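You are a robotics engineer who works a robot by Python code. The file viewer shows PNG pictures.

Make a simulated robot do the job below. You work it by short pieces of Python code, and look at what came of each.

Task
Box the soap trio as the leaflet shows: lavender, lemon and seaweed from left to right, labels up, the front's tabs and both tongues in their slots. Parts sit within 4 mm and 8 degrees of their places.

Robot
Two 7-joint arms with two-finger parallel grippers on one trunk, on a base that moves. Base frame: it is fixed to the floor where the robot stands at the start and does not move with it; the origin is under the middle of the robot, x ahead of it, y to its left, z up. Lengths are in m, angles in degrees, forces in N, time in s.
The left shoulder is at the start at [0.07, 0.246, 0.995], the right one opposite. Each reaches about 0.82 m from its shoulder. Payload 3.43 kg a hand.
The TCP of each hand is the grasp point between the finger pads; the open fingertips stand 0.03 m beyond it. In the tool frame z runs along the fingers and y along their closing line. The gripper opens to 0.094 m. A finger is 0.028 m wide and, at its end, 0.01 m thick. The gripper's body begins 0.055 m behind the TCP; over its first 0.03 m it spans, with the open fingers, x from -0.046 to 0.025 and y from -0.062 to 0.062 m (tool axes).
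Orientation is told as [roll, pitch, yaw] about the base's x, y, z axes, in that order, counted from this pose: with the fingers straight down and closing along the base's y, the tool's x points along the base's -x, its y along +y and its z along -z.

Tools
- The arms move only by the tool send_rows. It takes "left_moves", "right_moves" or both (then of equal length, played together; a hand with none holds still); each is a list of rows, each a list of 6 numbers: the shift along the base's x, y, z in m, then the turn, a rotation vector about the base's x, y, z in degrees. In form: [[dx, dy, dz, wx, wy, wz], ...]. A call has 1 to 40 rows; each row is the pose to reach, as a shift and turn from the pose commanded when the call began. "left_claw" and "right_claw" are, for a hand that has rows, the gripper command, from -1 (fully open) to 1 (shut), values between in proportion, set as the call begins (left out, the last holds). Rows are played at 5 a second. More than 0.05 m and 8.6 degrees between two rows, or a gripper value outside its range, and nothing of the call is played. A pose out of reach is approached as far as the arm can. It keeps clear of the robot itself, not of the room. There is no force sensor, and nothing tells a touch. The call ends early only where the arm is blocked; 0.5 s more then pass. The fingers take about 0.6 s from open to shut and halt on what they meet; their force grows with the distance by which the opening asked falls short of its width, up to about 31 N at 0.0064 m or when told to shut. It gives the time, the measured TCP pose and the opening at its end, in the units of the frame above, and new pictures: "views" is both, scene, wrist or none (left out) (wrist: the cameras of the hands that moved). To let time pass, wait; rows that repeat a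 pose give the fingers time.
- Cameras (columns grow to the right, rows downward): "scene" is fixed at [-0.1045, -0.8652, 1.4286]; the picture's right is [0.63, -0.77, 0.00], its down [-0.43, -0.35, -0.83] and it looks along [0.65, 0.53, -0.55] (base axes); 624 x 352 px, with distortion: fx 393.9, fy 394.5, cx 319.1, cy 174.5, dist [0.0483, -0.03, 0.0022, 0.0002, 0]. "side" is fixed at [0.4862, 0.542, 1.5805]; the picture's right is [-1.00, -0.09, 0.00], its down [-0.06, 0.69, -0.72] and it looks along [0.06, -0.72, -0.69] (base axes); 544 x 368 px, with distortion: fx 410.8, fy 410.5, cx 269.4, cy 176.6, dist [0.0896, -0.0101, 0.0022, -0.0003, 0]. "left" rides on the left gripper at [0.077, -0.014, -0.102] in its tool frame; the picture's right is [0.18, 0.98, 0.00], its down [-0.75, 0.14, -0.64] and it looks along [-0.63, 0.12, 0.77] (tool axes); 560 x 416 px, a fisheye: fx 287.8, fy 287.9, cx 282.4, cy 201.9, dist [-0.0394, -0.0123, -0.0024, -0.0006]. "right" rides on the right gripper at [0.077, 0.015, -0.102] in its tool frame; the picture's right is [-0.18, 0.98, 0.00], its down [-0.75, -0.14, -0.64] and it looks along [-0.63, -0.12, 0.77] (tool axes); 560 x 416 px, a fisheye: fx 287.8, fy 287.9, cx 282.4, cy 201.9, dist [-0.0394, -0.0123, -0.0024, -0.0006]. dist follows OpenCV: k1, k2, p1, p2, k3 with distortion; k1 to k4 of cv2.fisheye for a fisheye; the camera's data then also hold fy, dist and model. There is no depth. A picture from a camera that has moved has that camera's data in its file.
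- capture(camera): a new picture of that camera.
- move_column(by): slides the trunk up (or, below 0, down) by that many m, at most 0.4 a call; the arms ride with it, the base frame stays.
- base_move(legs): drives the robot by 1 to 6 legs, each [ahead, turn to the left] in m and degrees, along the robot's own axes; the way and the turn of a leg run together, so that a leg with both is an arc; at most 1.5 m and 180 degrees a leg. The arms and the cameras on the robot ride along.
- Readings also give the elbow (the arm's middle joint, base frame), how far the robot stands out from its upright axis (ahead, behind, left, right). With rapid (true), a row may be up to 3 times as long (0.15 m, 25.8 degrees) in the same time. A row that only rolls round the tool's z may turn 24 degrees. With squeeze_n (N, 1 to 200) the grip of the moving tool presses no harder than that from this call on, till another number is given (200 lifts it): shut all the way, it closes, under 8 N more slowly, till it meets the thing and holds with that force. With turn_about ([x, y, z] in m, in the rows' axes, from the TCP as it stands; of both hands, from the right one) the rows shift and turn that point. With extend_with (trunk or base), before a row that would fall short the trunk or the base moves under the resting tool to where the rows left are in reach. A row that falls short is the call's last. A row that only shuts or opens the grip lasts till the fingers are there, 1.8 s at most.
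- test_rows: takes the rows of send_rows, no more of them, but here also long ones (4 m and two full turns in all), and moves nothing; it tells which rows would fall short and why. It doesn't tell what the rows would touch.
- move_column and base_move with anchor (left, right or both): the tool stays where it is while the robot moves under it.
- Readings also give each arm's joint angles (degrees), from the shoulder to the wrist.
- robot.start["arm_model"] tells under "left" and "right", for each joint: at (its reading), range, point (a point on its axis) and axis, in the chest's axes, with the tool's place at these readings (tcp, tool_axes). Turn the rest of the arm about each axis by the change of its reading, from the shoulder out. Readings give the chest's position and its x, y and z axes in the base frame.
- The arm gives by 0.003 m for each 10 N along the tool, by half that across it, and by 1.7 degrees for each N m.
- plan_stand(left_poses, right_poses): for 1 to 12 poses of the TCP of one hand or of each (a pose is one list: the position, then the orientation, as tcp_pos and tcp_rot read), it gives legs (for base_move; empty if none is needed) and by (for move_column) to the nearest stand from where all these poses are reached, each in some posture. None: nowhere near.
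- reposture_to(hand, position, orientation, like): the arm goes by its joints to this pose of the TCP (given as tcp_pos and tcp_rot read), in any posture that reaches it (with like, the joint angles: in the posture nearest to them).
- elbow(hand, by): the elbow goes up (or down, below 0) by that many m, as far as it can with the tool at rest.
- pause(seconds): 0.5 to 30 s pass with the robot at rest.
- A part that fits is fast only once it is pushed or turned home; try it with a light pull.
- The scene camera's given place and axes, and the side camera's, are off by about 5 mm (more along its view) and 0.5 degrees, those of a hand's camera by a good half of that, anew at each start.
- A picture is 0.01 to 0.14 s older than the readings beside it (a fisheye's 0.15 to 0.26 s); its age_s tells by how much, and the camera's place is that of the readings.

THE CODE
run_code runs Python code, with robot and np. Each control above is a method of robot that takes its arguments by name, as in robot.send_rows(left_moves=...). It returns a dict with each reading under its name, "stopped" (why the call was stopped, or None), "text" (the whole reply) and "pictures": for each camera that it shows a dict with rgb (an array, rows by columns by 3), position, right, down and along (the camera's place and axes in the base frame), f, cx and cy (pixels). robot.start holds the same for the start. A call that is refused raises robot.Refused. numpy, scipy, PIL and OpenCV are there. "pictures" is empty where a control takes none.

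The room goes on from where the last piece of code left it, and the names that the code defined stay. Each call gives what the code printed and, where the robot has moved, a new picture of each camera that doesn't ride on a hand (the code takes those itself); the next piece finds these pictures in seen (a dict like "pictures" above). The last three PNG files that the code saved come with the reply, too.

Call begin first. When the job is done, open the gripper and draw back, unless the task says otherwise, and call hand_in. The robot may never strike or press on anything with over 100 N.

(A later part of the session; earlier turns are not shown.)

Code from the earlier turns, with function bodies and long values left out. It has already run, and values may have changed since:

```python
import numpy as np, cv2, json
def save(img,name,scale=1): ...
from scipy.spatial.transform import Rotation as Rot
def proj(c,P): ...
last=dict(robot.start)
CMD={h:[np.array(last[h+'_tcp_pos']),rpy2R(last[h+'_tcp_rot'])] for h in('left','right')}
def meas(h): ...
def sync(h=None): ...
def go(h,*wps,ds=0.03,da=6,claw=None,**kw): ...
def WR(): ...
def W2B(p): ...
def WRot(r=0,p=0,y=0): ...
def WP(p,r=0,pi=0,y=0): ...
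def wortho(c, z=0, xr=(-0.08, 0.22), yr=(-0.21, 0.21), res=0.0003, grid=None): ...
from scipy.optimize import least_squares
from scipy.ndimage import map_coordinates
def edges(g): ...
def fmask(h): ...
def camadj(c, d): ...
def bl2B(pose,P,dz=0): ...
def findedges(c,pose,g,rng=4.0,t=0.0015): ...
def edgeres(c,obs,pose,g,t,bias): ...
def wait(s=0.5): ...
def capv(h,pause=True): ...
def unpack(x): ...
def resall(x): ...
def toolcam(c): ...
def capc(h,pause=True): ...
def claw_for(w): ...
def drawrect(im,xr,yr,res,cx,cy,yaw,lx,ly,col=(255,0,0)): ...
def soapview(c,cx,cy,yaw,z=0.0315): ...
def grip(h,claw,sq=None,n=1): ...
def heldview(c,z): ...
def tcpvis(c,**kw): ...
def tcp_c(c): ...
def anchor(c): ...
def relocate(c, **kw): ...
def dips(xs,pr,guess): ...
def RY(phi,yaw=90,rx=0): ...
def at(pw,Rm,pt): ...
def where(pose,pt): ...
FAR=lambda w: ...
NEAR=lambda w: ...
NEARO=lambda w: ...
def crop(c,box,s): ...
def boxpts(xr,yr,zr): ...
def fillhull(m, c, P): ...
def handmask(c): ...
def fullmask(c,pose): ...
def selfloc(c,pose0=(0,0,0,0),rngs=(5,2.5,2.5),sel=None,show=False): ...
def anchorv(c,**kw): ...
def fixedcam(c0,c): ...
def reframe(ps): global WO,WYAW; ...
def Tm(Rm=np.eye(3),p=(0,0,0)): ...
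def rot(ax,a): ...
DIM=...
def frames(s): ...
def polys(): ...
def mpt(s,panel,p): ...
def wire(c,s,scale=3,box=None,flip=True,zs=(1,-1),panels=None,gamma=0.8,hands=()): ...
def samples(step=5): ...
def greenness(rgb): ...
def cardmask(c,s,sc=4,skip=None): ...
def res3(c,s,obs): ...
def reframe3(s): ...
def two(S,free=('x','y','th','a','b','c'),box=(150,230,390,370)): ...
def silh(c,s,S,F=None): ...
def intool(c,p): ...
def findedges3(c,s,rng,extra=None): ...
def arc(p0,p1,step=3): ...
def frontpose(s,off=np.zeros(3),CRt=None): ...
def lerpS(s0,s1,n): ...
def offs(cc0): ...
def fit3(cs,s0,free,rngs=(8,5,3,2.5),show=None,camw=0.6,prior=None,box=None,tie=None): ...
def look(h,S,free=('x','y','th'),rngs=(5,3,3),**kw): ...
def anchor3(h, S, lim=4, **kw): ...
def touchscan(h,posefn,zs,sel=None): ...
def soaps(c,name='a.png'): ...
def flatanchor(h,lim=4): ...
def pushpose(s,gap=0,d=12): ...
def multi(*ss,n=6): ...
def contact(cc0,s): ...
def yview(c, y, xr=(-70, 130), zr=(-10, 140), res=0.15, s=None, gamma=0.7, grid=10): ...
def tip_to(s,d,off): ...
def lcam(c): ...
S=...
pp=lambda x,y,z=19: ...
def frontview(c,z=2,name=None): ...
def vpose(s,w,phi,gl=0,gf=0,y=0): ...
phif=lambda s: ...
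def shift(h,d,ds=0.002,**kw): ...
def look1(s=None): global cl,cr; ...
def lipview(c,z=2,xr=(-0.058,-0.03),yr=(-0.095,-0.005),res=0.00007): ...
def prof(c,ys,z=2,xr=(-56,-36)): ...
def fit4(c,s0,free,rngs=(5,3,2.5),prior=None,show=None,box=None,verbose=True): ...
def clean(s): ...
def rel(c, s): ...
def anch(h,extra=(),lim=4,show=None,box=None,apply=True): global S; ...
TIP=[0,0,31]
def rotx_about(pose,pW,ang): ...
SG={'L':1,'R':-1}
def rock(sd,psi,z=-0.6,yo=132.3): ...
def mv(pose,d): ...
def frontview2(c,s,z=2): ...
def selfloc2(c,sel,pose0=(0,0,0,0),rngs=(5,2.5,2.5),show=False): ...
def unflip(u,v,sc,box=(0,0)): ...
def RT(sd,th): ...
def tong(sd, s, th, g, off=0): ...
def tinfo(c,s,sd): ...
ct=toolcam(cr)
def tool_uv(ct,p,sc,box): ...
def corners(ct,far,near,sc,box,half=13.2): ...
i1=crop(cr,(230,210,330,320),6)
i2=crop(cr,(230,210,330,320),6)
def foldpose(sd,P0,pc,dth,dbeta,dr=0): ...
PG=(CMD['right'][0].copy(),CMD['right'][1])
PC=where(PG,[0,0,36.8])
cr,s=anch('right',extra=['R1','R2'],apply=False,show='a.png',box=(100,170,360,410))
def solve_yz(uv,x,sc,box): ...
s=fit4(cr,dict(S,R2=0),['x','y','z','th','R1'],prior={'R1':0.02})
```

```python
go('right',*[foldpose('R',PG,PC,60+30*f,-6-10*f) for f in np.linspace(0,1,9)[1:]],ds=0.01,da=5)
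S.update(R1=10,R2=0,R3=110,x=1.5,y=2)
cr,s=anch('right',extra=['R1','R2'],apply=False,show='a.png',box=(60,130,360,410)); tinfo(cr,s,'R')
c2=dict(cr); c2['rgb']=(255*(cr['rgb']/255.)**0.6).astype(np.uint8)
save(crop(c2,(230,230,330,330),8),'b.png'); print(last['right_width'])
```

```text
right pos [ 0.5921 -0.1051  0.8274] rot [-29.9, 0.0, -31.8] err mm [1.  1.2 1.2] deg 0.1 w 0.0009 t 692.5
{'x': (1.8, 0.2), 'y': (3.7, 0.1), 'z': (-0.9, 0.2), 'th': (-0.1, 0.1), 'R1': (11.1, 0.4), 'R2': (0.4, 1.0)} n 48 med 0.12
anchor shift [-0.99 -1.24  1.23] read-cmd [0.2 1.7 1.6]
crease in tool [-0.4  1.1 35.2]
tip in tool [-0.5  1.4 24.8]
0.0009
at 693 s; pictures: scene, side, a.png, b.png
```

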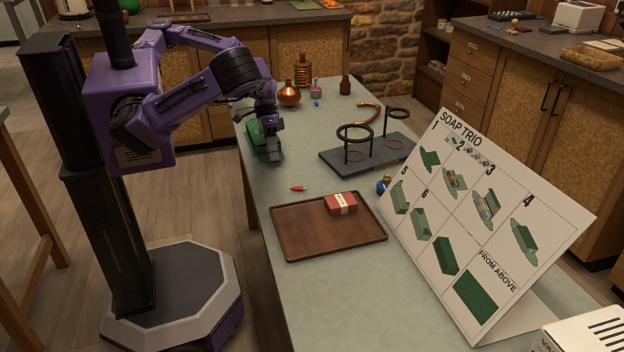

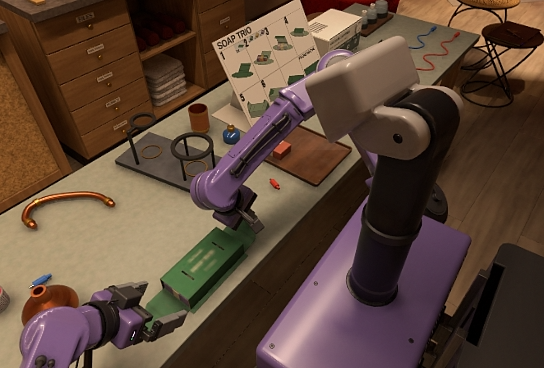

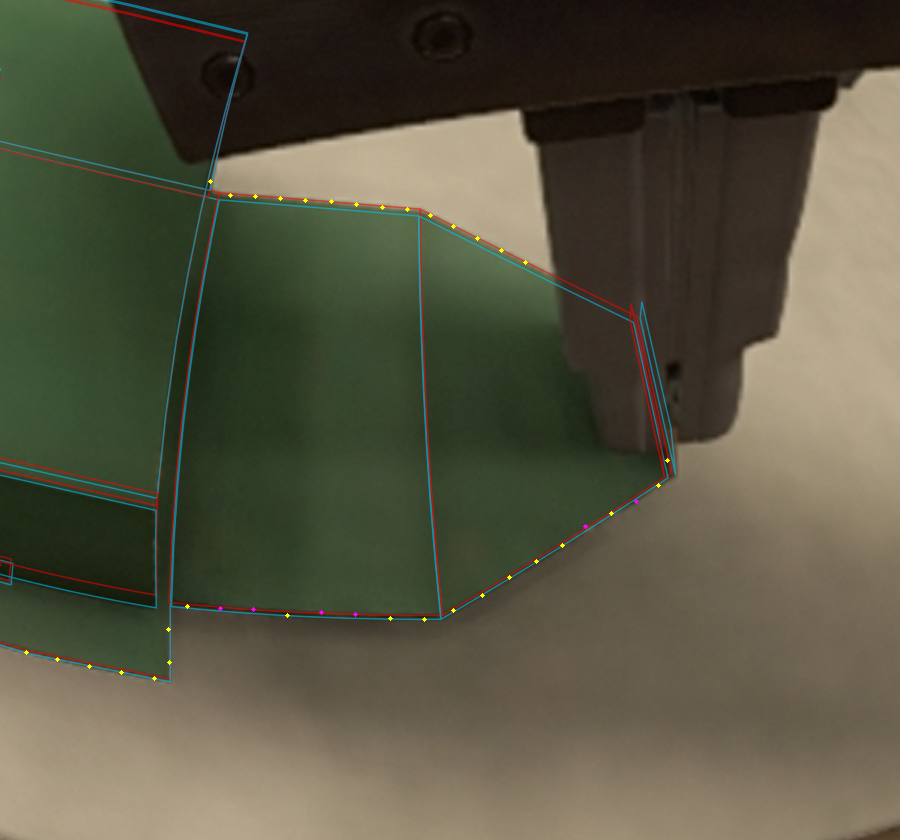

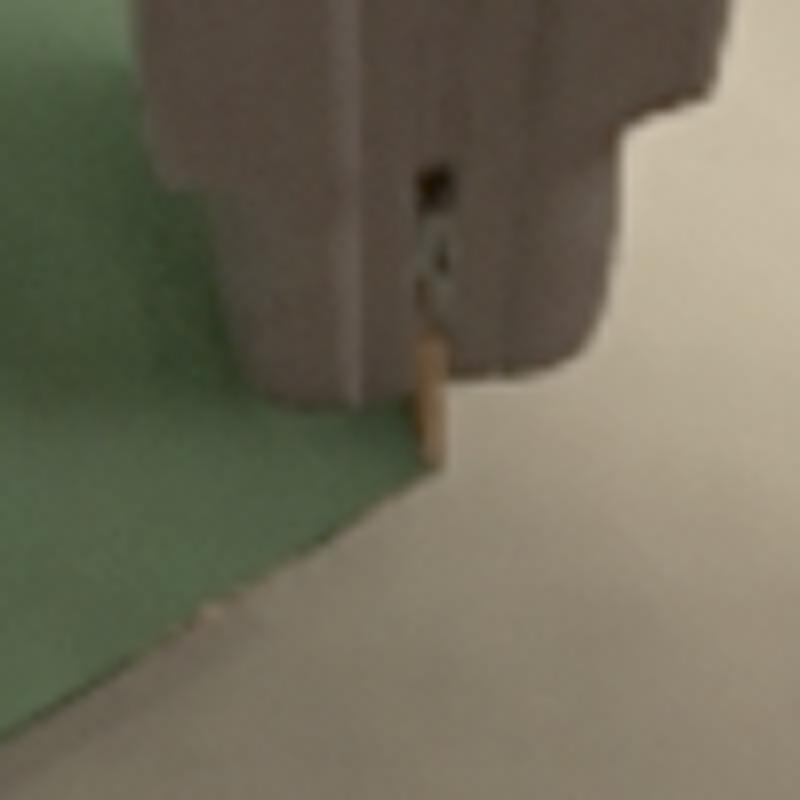

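```python
go('right',*[foldpose('R',PG,PC,90+9*f,-16) for f in np.linspace(0,1,4)[1:]],ds=0.01,da=5)
S.update(R1=11,R2=0,R3=118,x=1.8,y=3.7)
def lookT(h,sd,box=(60,130,360,410)):
    c,s=anch(h,extra=[sd+'1',sd+'2'],apply=False,show='a.png',box=box); tinfo(c,s,sd)
    c2=dict(c); c2['rgb']=(255*(c['rgb']/255.)**0.6).astype(np.uint8)
    save(crop(c2,(230,230,330,330),8),'b.png'); print('w',last[h+'_width'])
    Rw=WR().T@tcp_c(c)[1]; th=np.degrees(np.arctan2(-Rw[2,2],-Rw[1,2]*SG[sd])); print('theta %.1f fold %.1f'%(th,th-s[sd+'1']-s[sd+'2']))
    p=where(tcp_c(c),[0,-SG[sd]*48,-55])-np.array([s['x'],s['y'],s['z']]); print('body corner',p.round(1))
    return c,s
cr,s=lookT('right','R')
```

```text
right pos [ 0.5935 -0.1003  0.8236] rot [-38.7, 0.0, -31.9] err mm [-0.1  2.   0.7] deg 0.3 w 0.0009 t 694.5
{'x': (0.5, 0.2), 'y': (2.1, 0.1), 'z': (0.6, 0.5), 'th': (-0.4, 0.1), 'R1': (4.7, 0.7), 'R2': (12.3, 1.2)} n 39 med 0.16
anchor shift [-1.54 -1.01  1.07] read-cmd [-1.4  1.4  0.9]
crease in tool [-0.2  1.2 35.4]
tip in tool [-0.3  2.3 25. ]
w 0.0009
theta 128.8 fold 111.8
body corner [ -1.  -76.7  57.7]
at 695 s; pictures: scene, side, a.png, b.png
```

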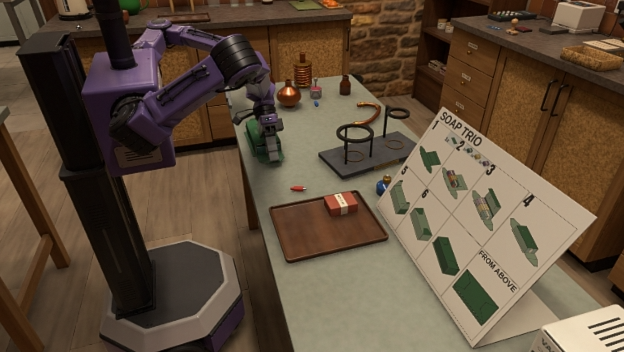

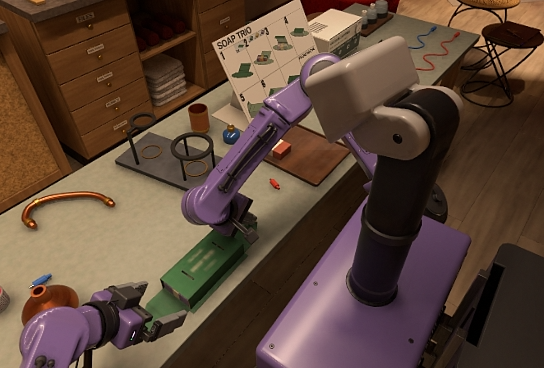

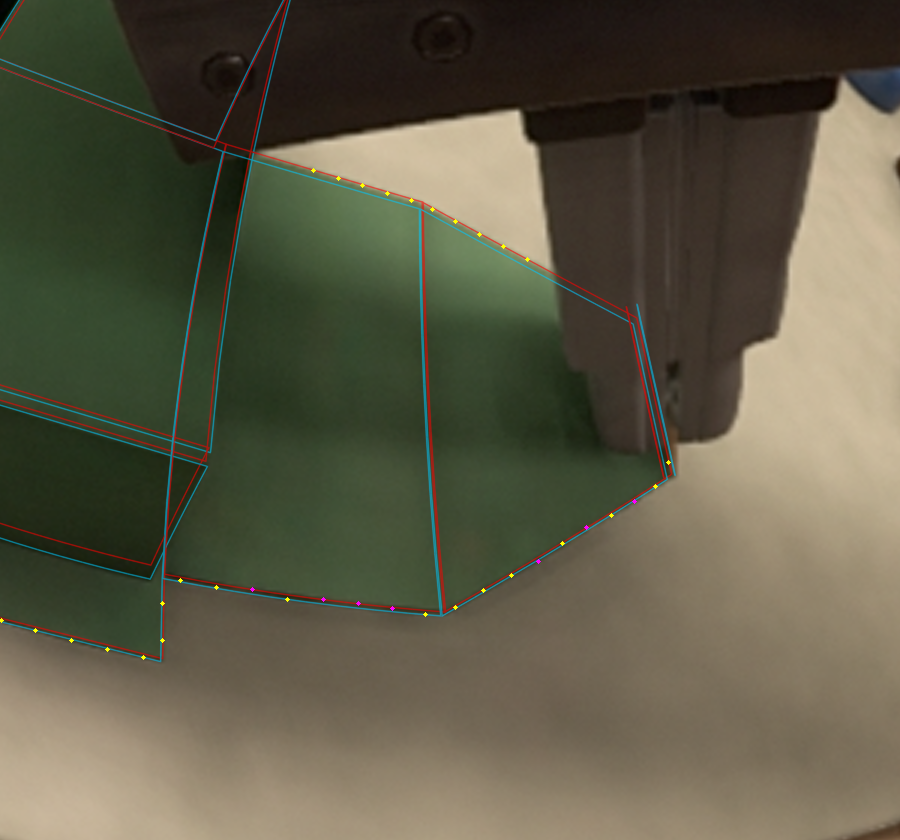

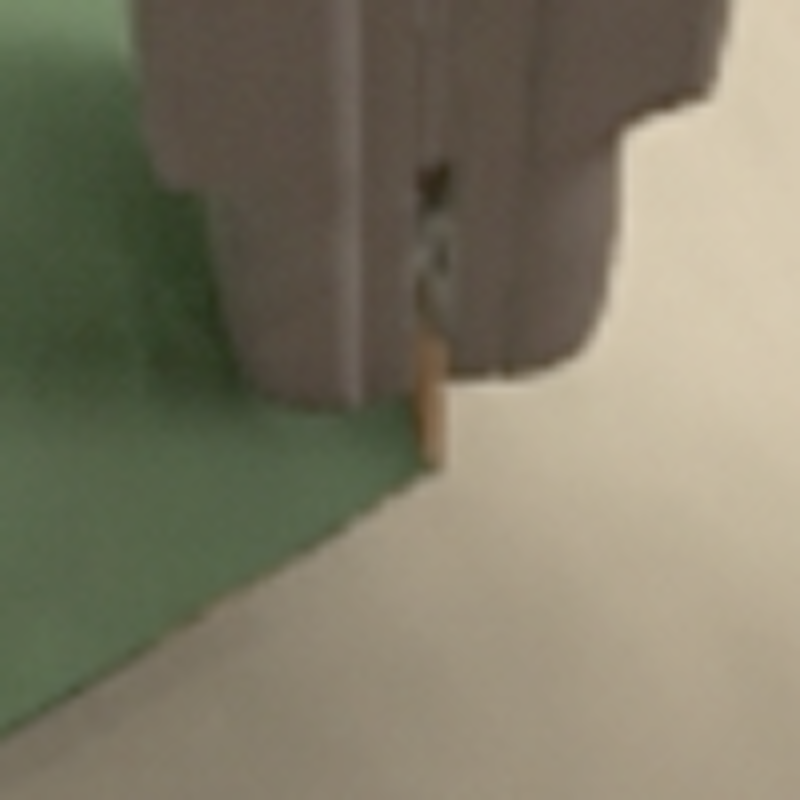

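```python
CMD['right'][0]=CMD['right'][0]+WR()@np.array([-1.3,-1.1,1.1])/1e3
print(where(CMD['right'],[0,0,35.6]))
def rollpose(sd,th,beta,g0=4.6,r=9.2,x=0):
    io=np.radians(180-(th-beta)); g=max(g0,(1+r*np.cos(io))/np.sin(io))
    s=dict(S,x=x,y=0,z=0,th=0,**{sd+'1':beta,sd+'2':0}); return tong(sd,s,th,g)
x0=where(CMD['right'],[0,0,35.6])[0]
go('right',*[rollpose('R',th,b,x=x0) for th,b in((124,11.5),(120,10),(117,8),(114,5),(112,2.5))],ds=0.004,da=4)
S.update(R1=2.5,R2=0,R3=110,x=1,y=2)
cr,s=lookT('right','R')
```

```text
[  -0.9879 -171.0712   17.2652]
right pos [ 0.5904 -0.1097  0.8145] rot [-22.0, -0.1, -31.8] err mm [ 3.6  1.1 -2.2] deg 0.1 w 0.0009 t 696.9
{'x': (2.1, 0.2), 'y': (2.4, 0.1), 'z': (-1.1, 0.2), 'th': (0.0, 0.1), 'R1': (0.6, 0.4), 'R2': (1.2, 0.9)} n 51 med 0.10
anchor shift [ 0.51 -1.06 -1.47] read-cmd [ 2.4  2.8 -2.7]
crease in tool [-0.5  1.2 35.6]
tip in tool [-0.5  1.1 25.1]
w 0.0009
theta 112.1 fold 110.3
body corner [ -0.5 -94.3  69. ]
at 698 s; pictures: scene, side, a.png, b.png
```

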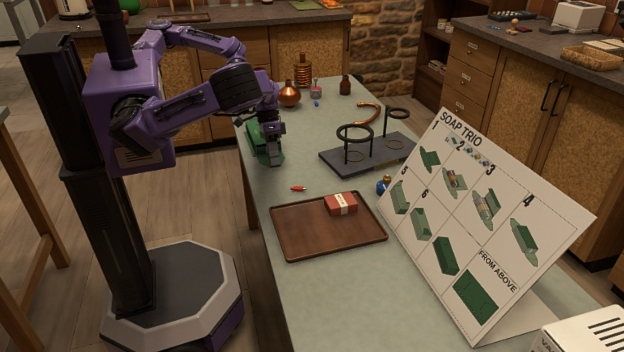

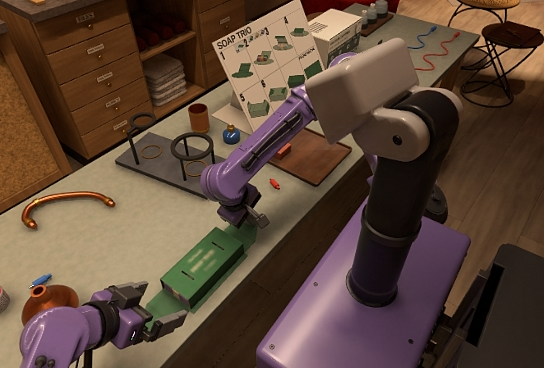

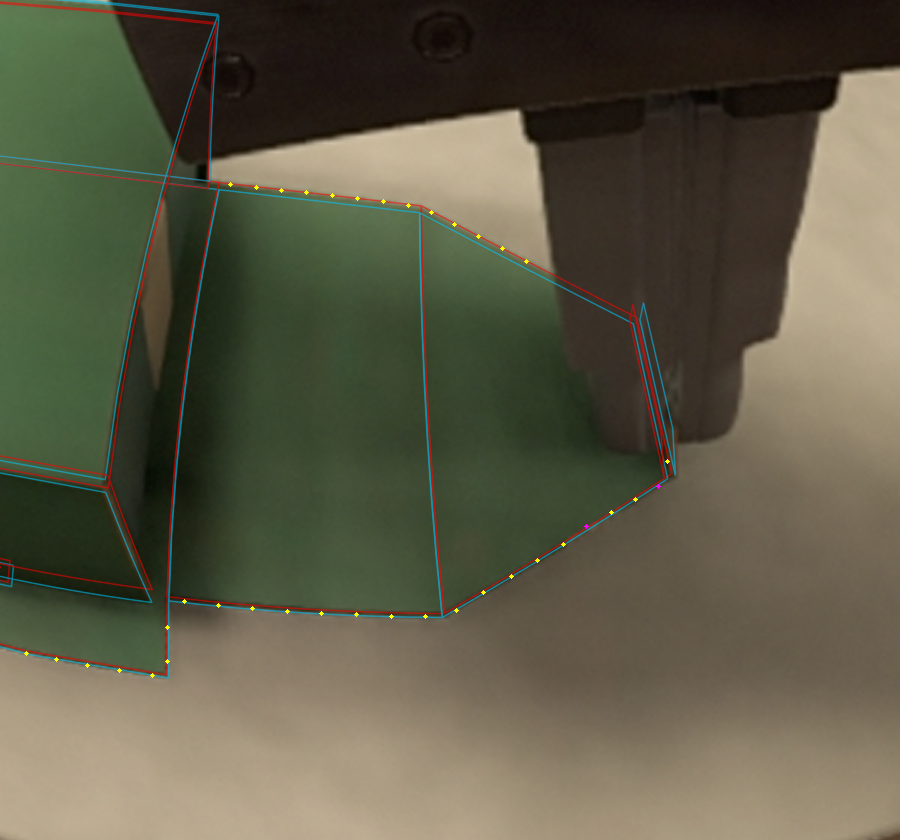

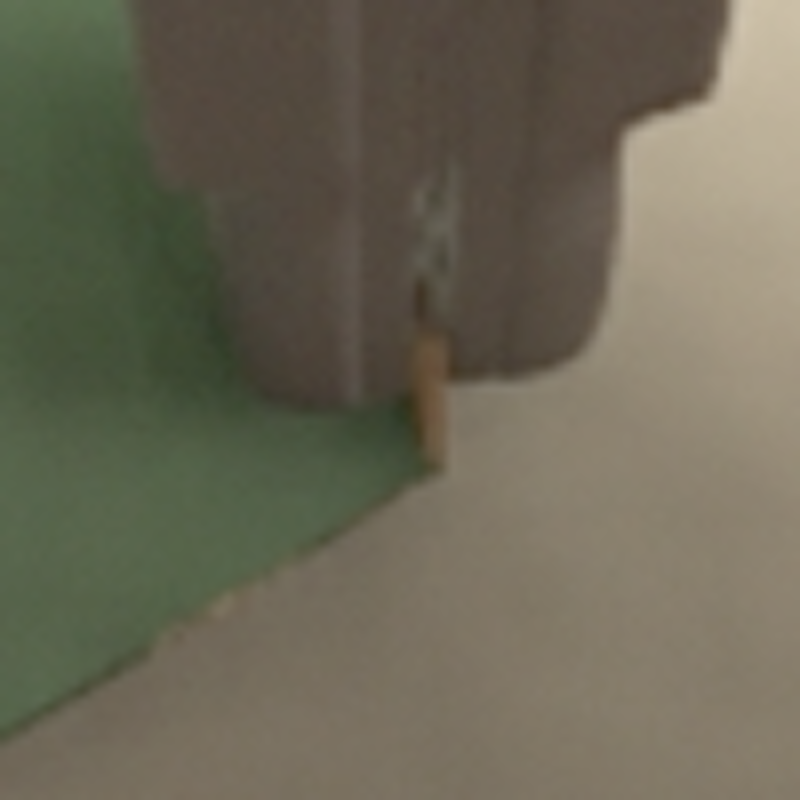

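```python
CMD['right'][0]=CMD['right'][0]+WR()@np.array([0.5,-1.0,-1.3])/1e3
x0=where(CMD['right'],[0,0,35.6])[0]
grip('right',1,7)
go('right',*[rollpose('R',th,1.8,x=x0) for th in(114,116,118,120,122)],ds=0.004,da=4)
cr,s=lookT('right','R')
```

```text
right pos [ 0.5904 -0.1097  0.814 ] rot [-22.0, -0.1, -31.8] err mm [ 3.7  2.2 -1.4] deg 0.1 w 0.0009 t 697.8
right pos [ 0.594  -0.1034  0.8165] rot [-28.4, 0.0, -31.8] err mm [3.3 2.1 2. ] deg 3.6 w 0.0011 t 699.2
{'x': (2.4, 0.3), 'y': (4.0, 0.3), 'z': (6.6, 0.8), 'th': (0.5, 0.1), 'R1': (-5.9, 1.0), 'R2': (2.1, 1.4)} n 39 med 0.19
anchor shift [-1.12 -1.58 -4.93] read-cmd [1.8 3.5 1.7]
crease in tool [-2.9  1.4 40.7]
tip in tool [-2.9 -0.8 30.4]
w 0.0011
theta 118.2 fold 122.0
body corner [ -1.7 -85.1  56.3]
at 700 s; pictures: scene, side, a.png, b.png
```

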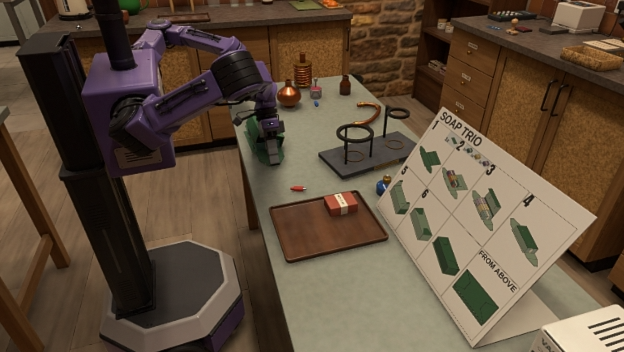

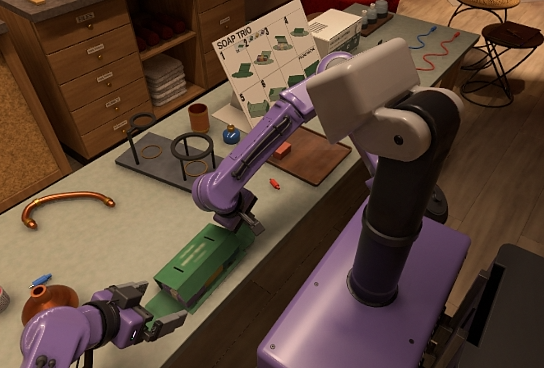

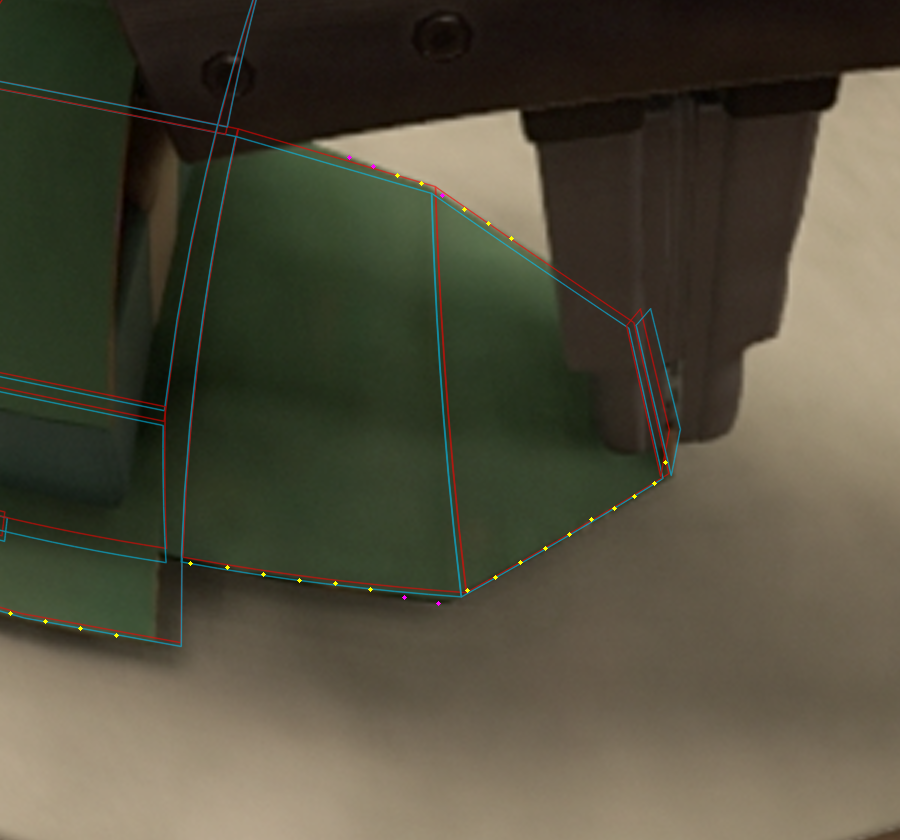

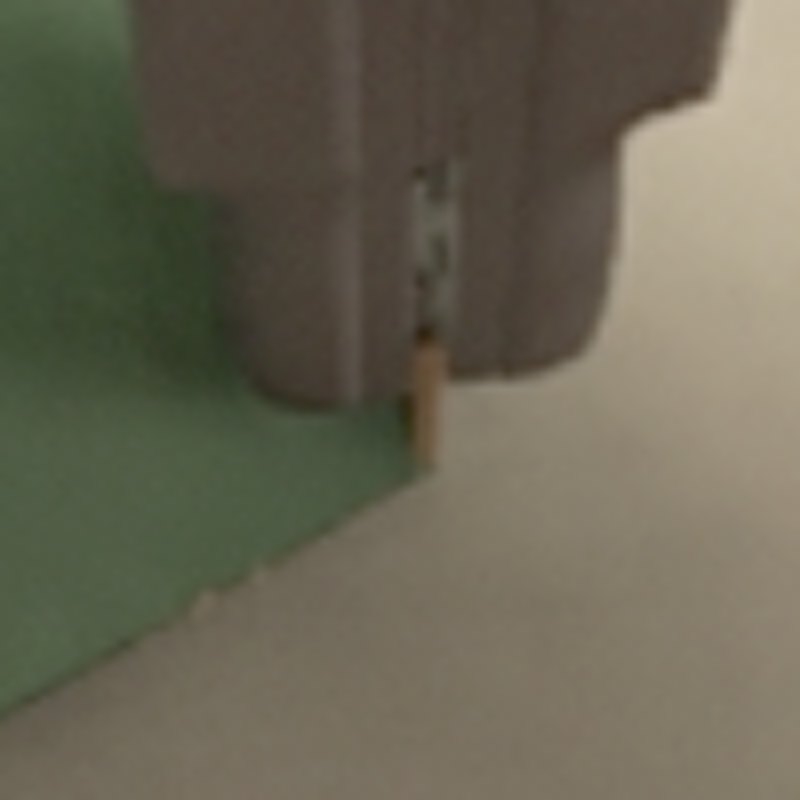

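```python
cl=lcam(capc('left',pause=False)); save(crop(cl,(140,150,360,400),4),'c.png')
go('right',*[rollpose('R',th,b,x=x0) for th,b in((118,2.5),(113,3.5),(108,6),(104,12),(102,18),(100,22))],ds=0.004,da=4)
cl=lcam(capc('left')); save(crop(cl,(140,150,360,400),4),'b.png')
S.update(a=77,b=69,c=89,R1=22,R3=78,x=1,y=2)
cr,s=anch('right',extra=['R1','R2'],apply=False,show='a.png',box=(60,130,360,410))
```

```text
right pos [ 0.5888 -0.1115  0.8469] rot [-9.8, -0.2, -31.6] err mm [2.2 0.6 0.7] deg 0.3 w 0.0009 t 702.8
{'x': (0.7, 0.1), 'y': (3.7, 0.1), 'z': (0.2, 0.2), 'th': (0.3, 0.1), 'R1': (18.6, 0.5), 'R2': (6.6, 1.0)} n 95 med 0.24
anchor shift [ 0.72 -1.61 -0.3 ] read-cmd [1.9 1.5 0.5]
at 704 s; pictures: scene, side, c.png, b.png, a.png
```

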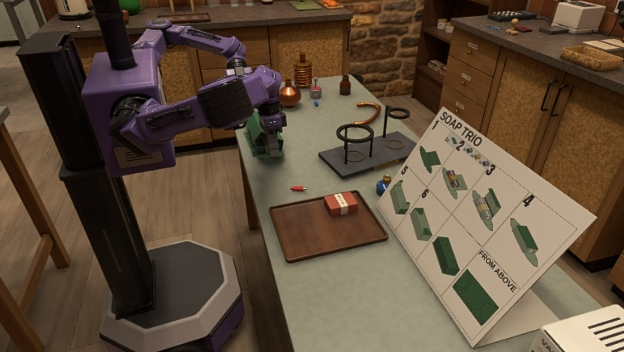

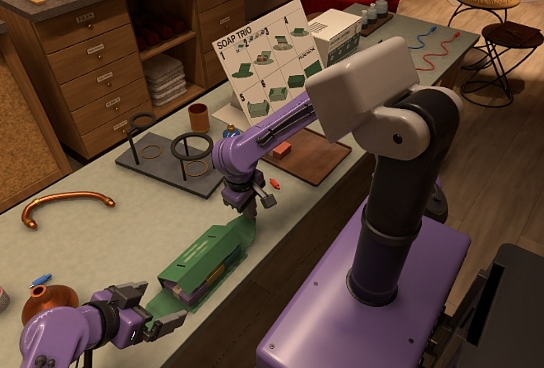

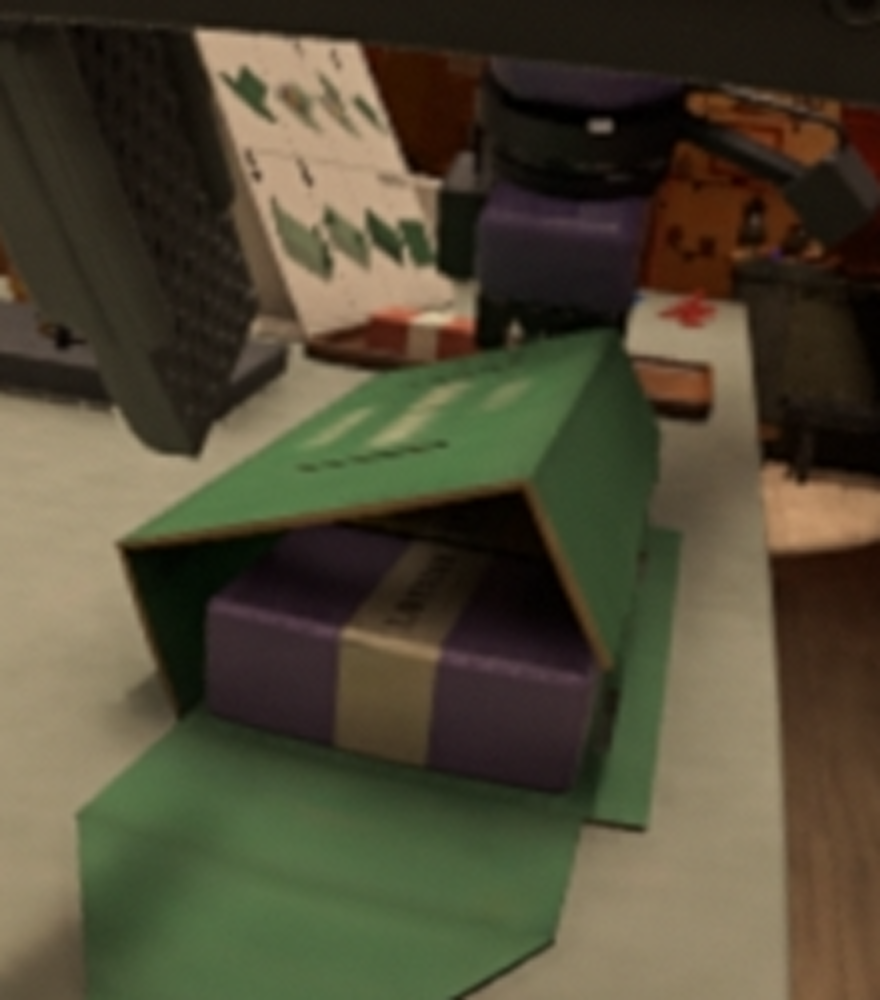

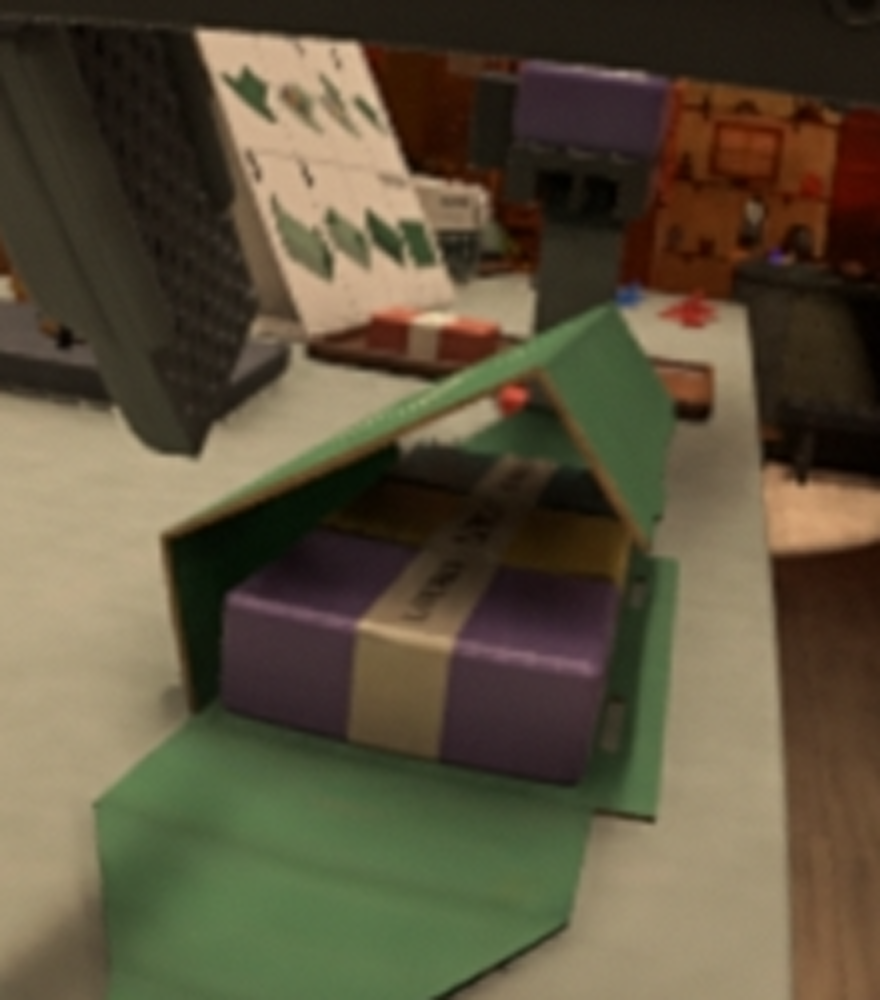

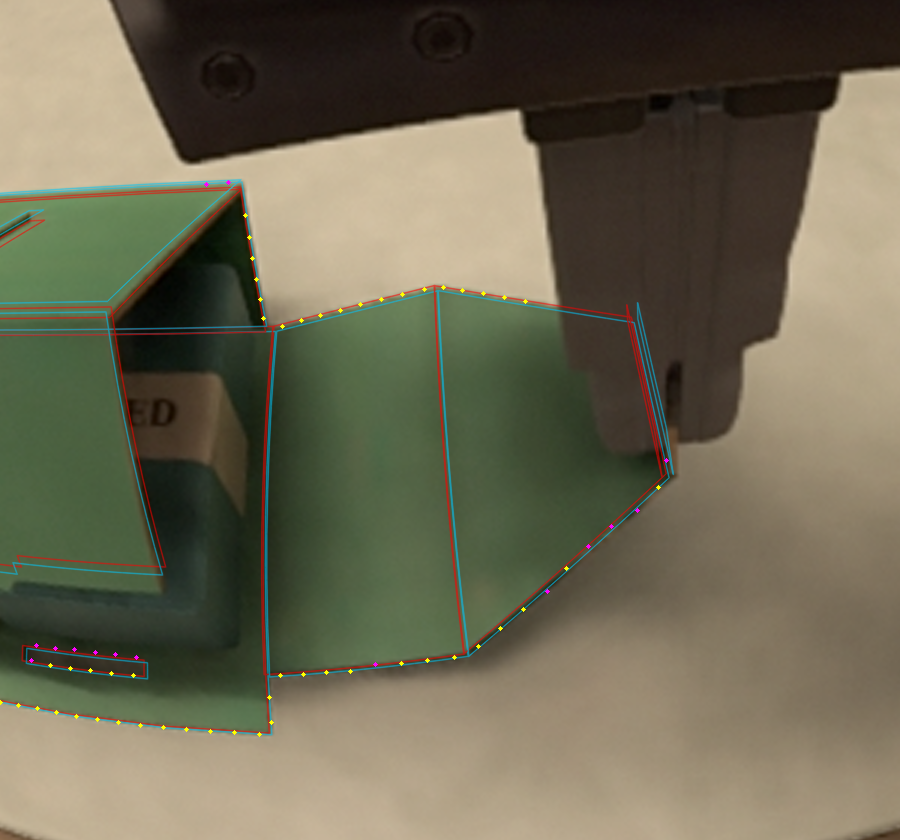

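```python
grip('right',claw_for(0.016),25)
go('right',mv(CMD['right'],[0,-2,14]),ds=0.005)
go('right',at([-25,-160,70],RY(-30,yaw=0),TIP),ds=0.015,claw=-1)
S.update(R1=20,R2=3,R3=80)
cr,s=anch('right',extra=['R1','R2','R3'],apply=False,show='a.png',box=(100,130,400,410))
save(crop(cr,(230,230,350,340),8),'b.png')
```

```text
right pos [ 0.5893 -0.1118  0.8466] rot [-9.8, -0.2, -31.6] err mm [2.7 0.3 0.4] deg 0.3 w 0.0157 t 704.3
right pos [ 0.5882 -0.1125  0.8594] rot [-9.8, -0.1, -31.6] err mm [ 2.6  1.3 -0.8] deg 0.3 w 0.0157 t 705.3
right pos [ 0.5647 -0.0947  0.8713] rot [-2.3, -22.3, -31.5] err mm [12.3 -3.3 -4.7] deg 8.0 w 0.094 t 706.6
{'x': (1.4, 0.1), 'y': (2.7, 0.2), 'z': (-1.9, 0.1), 'th': (0.1, 0.1), 'R1': (2.9, 0.4), 'R2': (6.3, 1.2), 'R3': (81.2, 1.7)} n 95 med 0.10
anchor shift [10.11 -1.09 -2.62] read-cmd [12.4  3.5 -4.9]
at 707 s; pictures: scene, side, a.png, b.png
```

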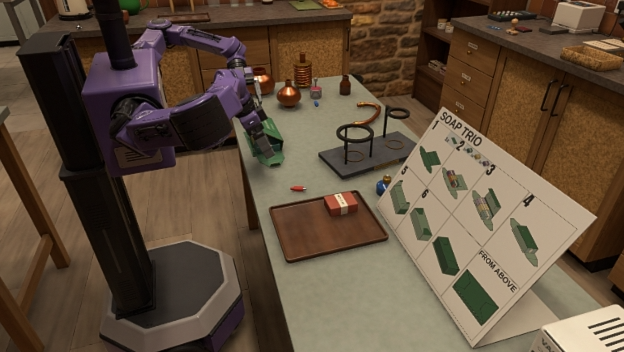

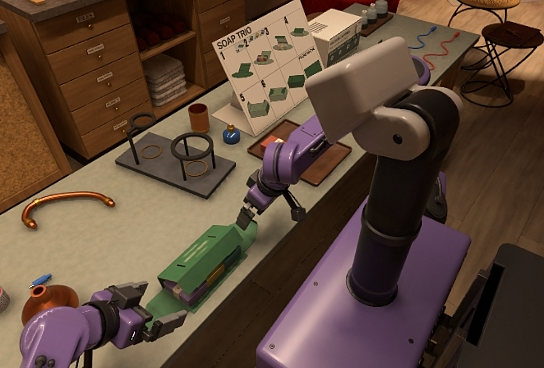

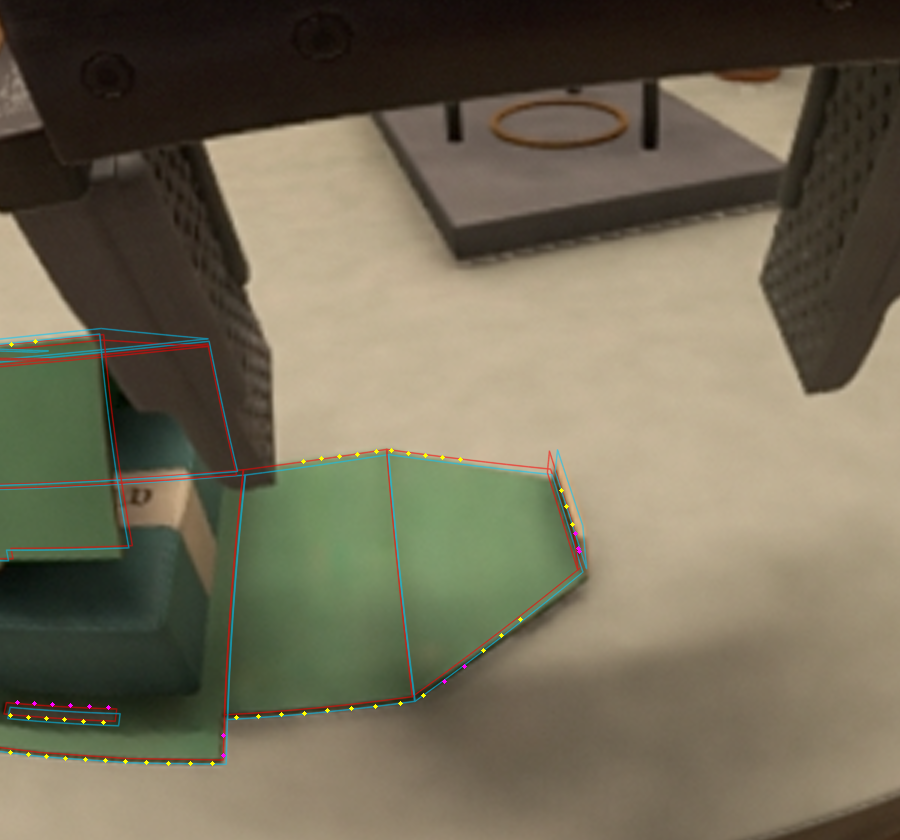

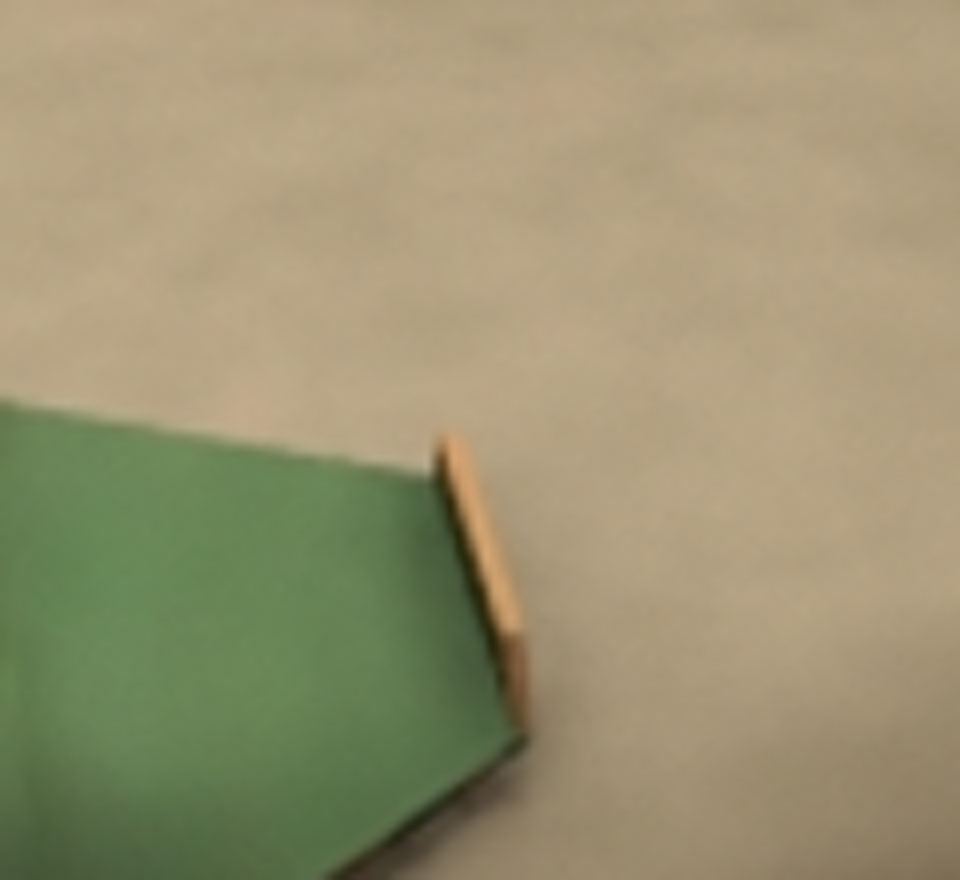

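```python
print(last['text'][:400])
sync('right'); reframe([1.4,2.7,0.1]); S.update(x=0,y=0,z=0,th=0,R1=3,R2=6,R3=81,b=71)
def wipe(sd,Y,h,th=112,x=0): return at([x,SG[sd]*Y,h],RT(sd,th),[0,-SG[sd]*9.0,31])
go('right',wipe('R',186,60),claw=1,ds=0.015,da=4,squeeze_n=10)
print((meas('right')[0]-CMD['right'][0])@WR()*1e3)
go('right',wipe('R',184,24),ds=0.008)
cr,s=lookT('right','R')
```

```text
time: 707.1
left_tcp_pos: [0.7296, 0.1714, 0.8815]
left_tcp_rot: [-0.1, -48.1, -121.0]
left_width: 0.0942
left_joint angles: [124.3, 77.6, 56.4, 130.6, -30.8, -60.6, -38.5]
left_elbow: [0.7224, 0.6178, 1.0293]
right_tcp_pos: [0.5648, -0.0949, 0.8711]
right_tcp_rot: [-2.4, -22.1, -31.5]
right_width: 0.094
right_joint angles: [132.0, 58.5, 61.8, 143.8, -65.3, -93.1, 111.9]
right_elbow: [0.2642, -0.2
frame [0.6736 0.0249 0.7791] -31.65020161627357
right pos [ 0.5772 -0.1301  0.8726] rot [-22.2, -0.3, -31.4] err mm [-0.5  0.5  1.4] deg 0.4 w 0.0636 t 709.2
[-0.7465  0.1672  1.3731]
right pos [ 0.5781 -0.1293  0.837 ] rot [-22.3, 0.0, -31.5] err mm [-0.7 -0.4  1.8] deg 0.3 w 0.0343 t 711.1
{'x': (1.2, 0.2), 'y': (0.8, 0.1), 'z': (0.6, 0.2), 'th': (-0.0, 0.1), 'R1': (2.6, 0.5), 'R2': (2.7, 1.0)} n 65 med 0.15
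anchor shift [ 0.62 -1.16  1.52] read-cmd [-0.2 -0.6  1.6]
crease in tool [ 0.7 28.9 43.3]
tip in tool [ 0.7 24.3 33.9]
w 0.0219
theta 112.3 fold 107.0
body corner [   0.5 -116.6   90.4]
at 713 s; pictures: scene, side, a.png, b.png
```

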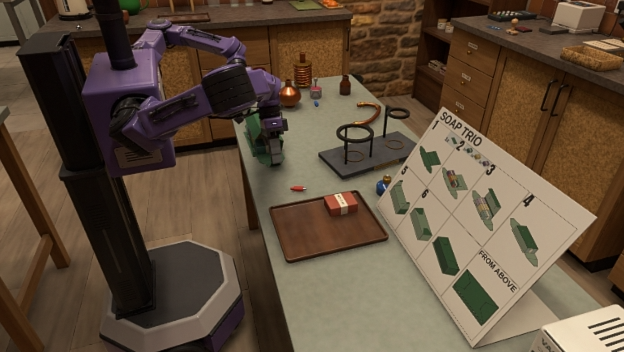

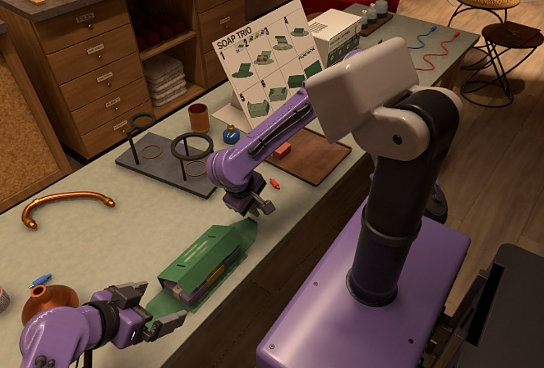

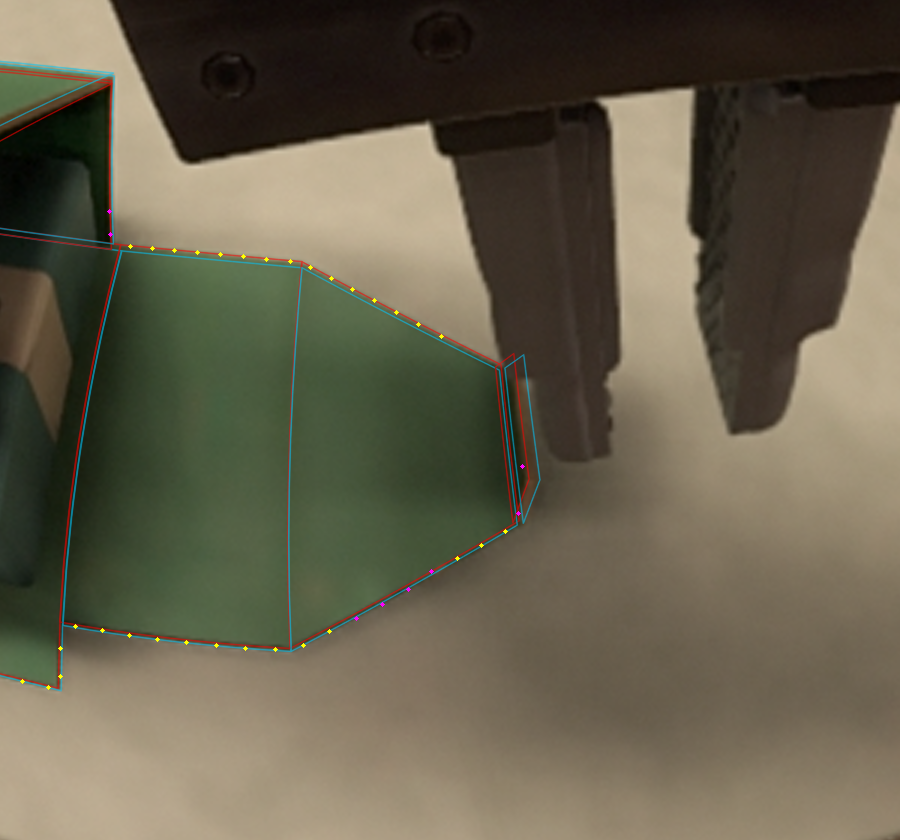

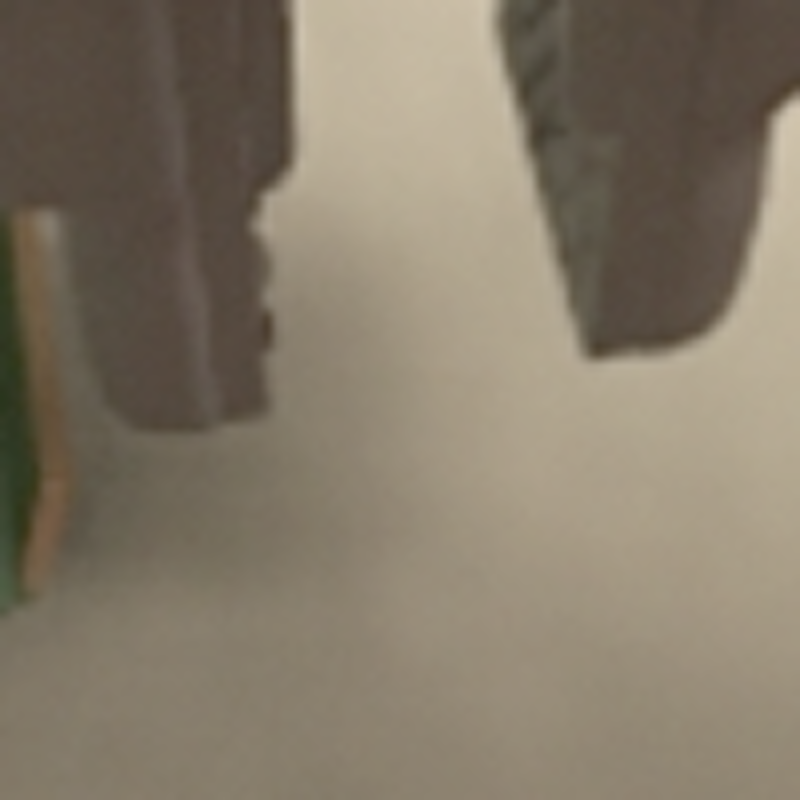

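```python
from scipy.optimize import minimize
def tongfit(c,s,sd,name='b.png',g0=None,side=-1,search=25):
    # side: which side edge (sign of W x) faces the camera
    f=c['rgb'].astype(float); br=cv2.GaussianBlur((f[...,0]-f[...,1])/(f.sum(2)+30),(0,0),0.5)
    sg=SG[sd]; F2=frames(s)[sd+'2']; yy=side*np.sign(F2[0,1])
    def pts(g,d1,d2):
        M=F2@Tm(rot('y',-g),(DIM['flap']+d1,0,d2)); L_=DIM['tong']
        a=[[u*L_,yy*(17-3.8*u),0,1] for u in np.linspace(0.05,1,12)]+[[L_,yy*v,0,1] for v in np.linspace(13,-11,10)]
        return (M@np.array(a).T).T[:,:3]
    def cost(q):
        uv=proj(c,W2B(pts(*q)/1e3)); v=map_coordinates(br,uv[:,::-1].T,order=1)
        return -(v[:12].mean()+0.6*v[12:].mean())+0.002*(q[1]**2+q[2]**2)
    g0=g0 or s[sd+'3']
    best=min((minimize(cost,[g,0,0],method='Nelder-Mead',options={'initial_simplex':np.array([[g,0,0],[g+4,0,0],[g,0.7,0],[g,0,0.7]])}) for g in np.arange(g0-search,g0+search+1,8)),key=lambda r:r.fun)
    uv=proj(c,W2B(pts(*best.x)/1e3)); m=uv.mean(0).astype(int); sc=10; x0,y0=max(0,m[0]-45),max(0,m[1]-45)
    im=cv2.resize((255*(c['rgb'][y0:y0+90,x0:x0+90]/255.)**0.6).astype(np.uint8),None,fx=sc,fy=sc,interpolation=cv2.INTER_CUBIC)
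    for u in uv: cv2.circle(im,tuple(np.round((u-[x0,y0]+0.5)*sc-0.5).astype(int)),2,(0,255,255),-1)
    if name: save(np.ascontiguousarray(im[::-1,::-1]),name)
    print('tongue fold %.1f (dir %.1f) offs'%(best.x[0],best.x[0]+s[sd+'1']+s[sd+'2']),best.x[1:].round(1),'score %.3f'%-best.fun); return best.x[0]
grip('right',1,25)
cr,s=anch('right',extra=['R1','R2']); tongfit(cr,s,'R')
```

```text
right pos [ 0.5793 -0.1295  0.836 ] rot [-22.3, 0.1, -31.5] err mm [ 0.5 -0.6  0.8] deg 0.4 w 0.0 t 713.2
{'x': (-0.1, 0.2), 'y': (0.1, 0.1), 'z': (-0.7, 0.2), 'th': (-0.0, 0.1), 'R1': (2.7, 0.5), 'R2': (2.5, 0.8)} n 70 med 0.20
anchor shift [ 0.86 -0.93  2.53] read-cmd [ 0.7 -0.2  1. ]
tongue fold 87.7 (dir 92.9) offs [0.7 0.5] score 0.173
at 714 s; pictures: scene, side, b.png
```

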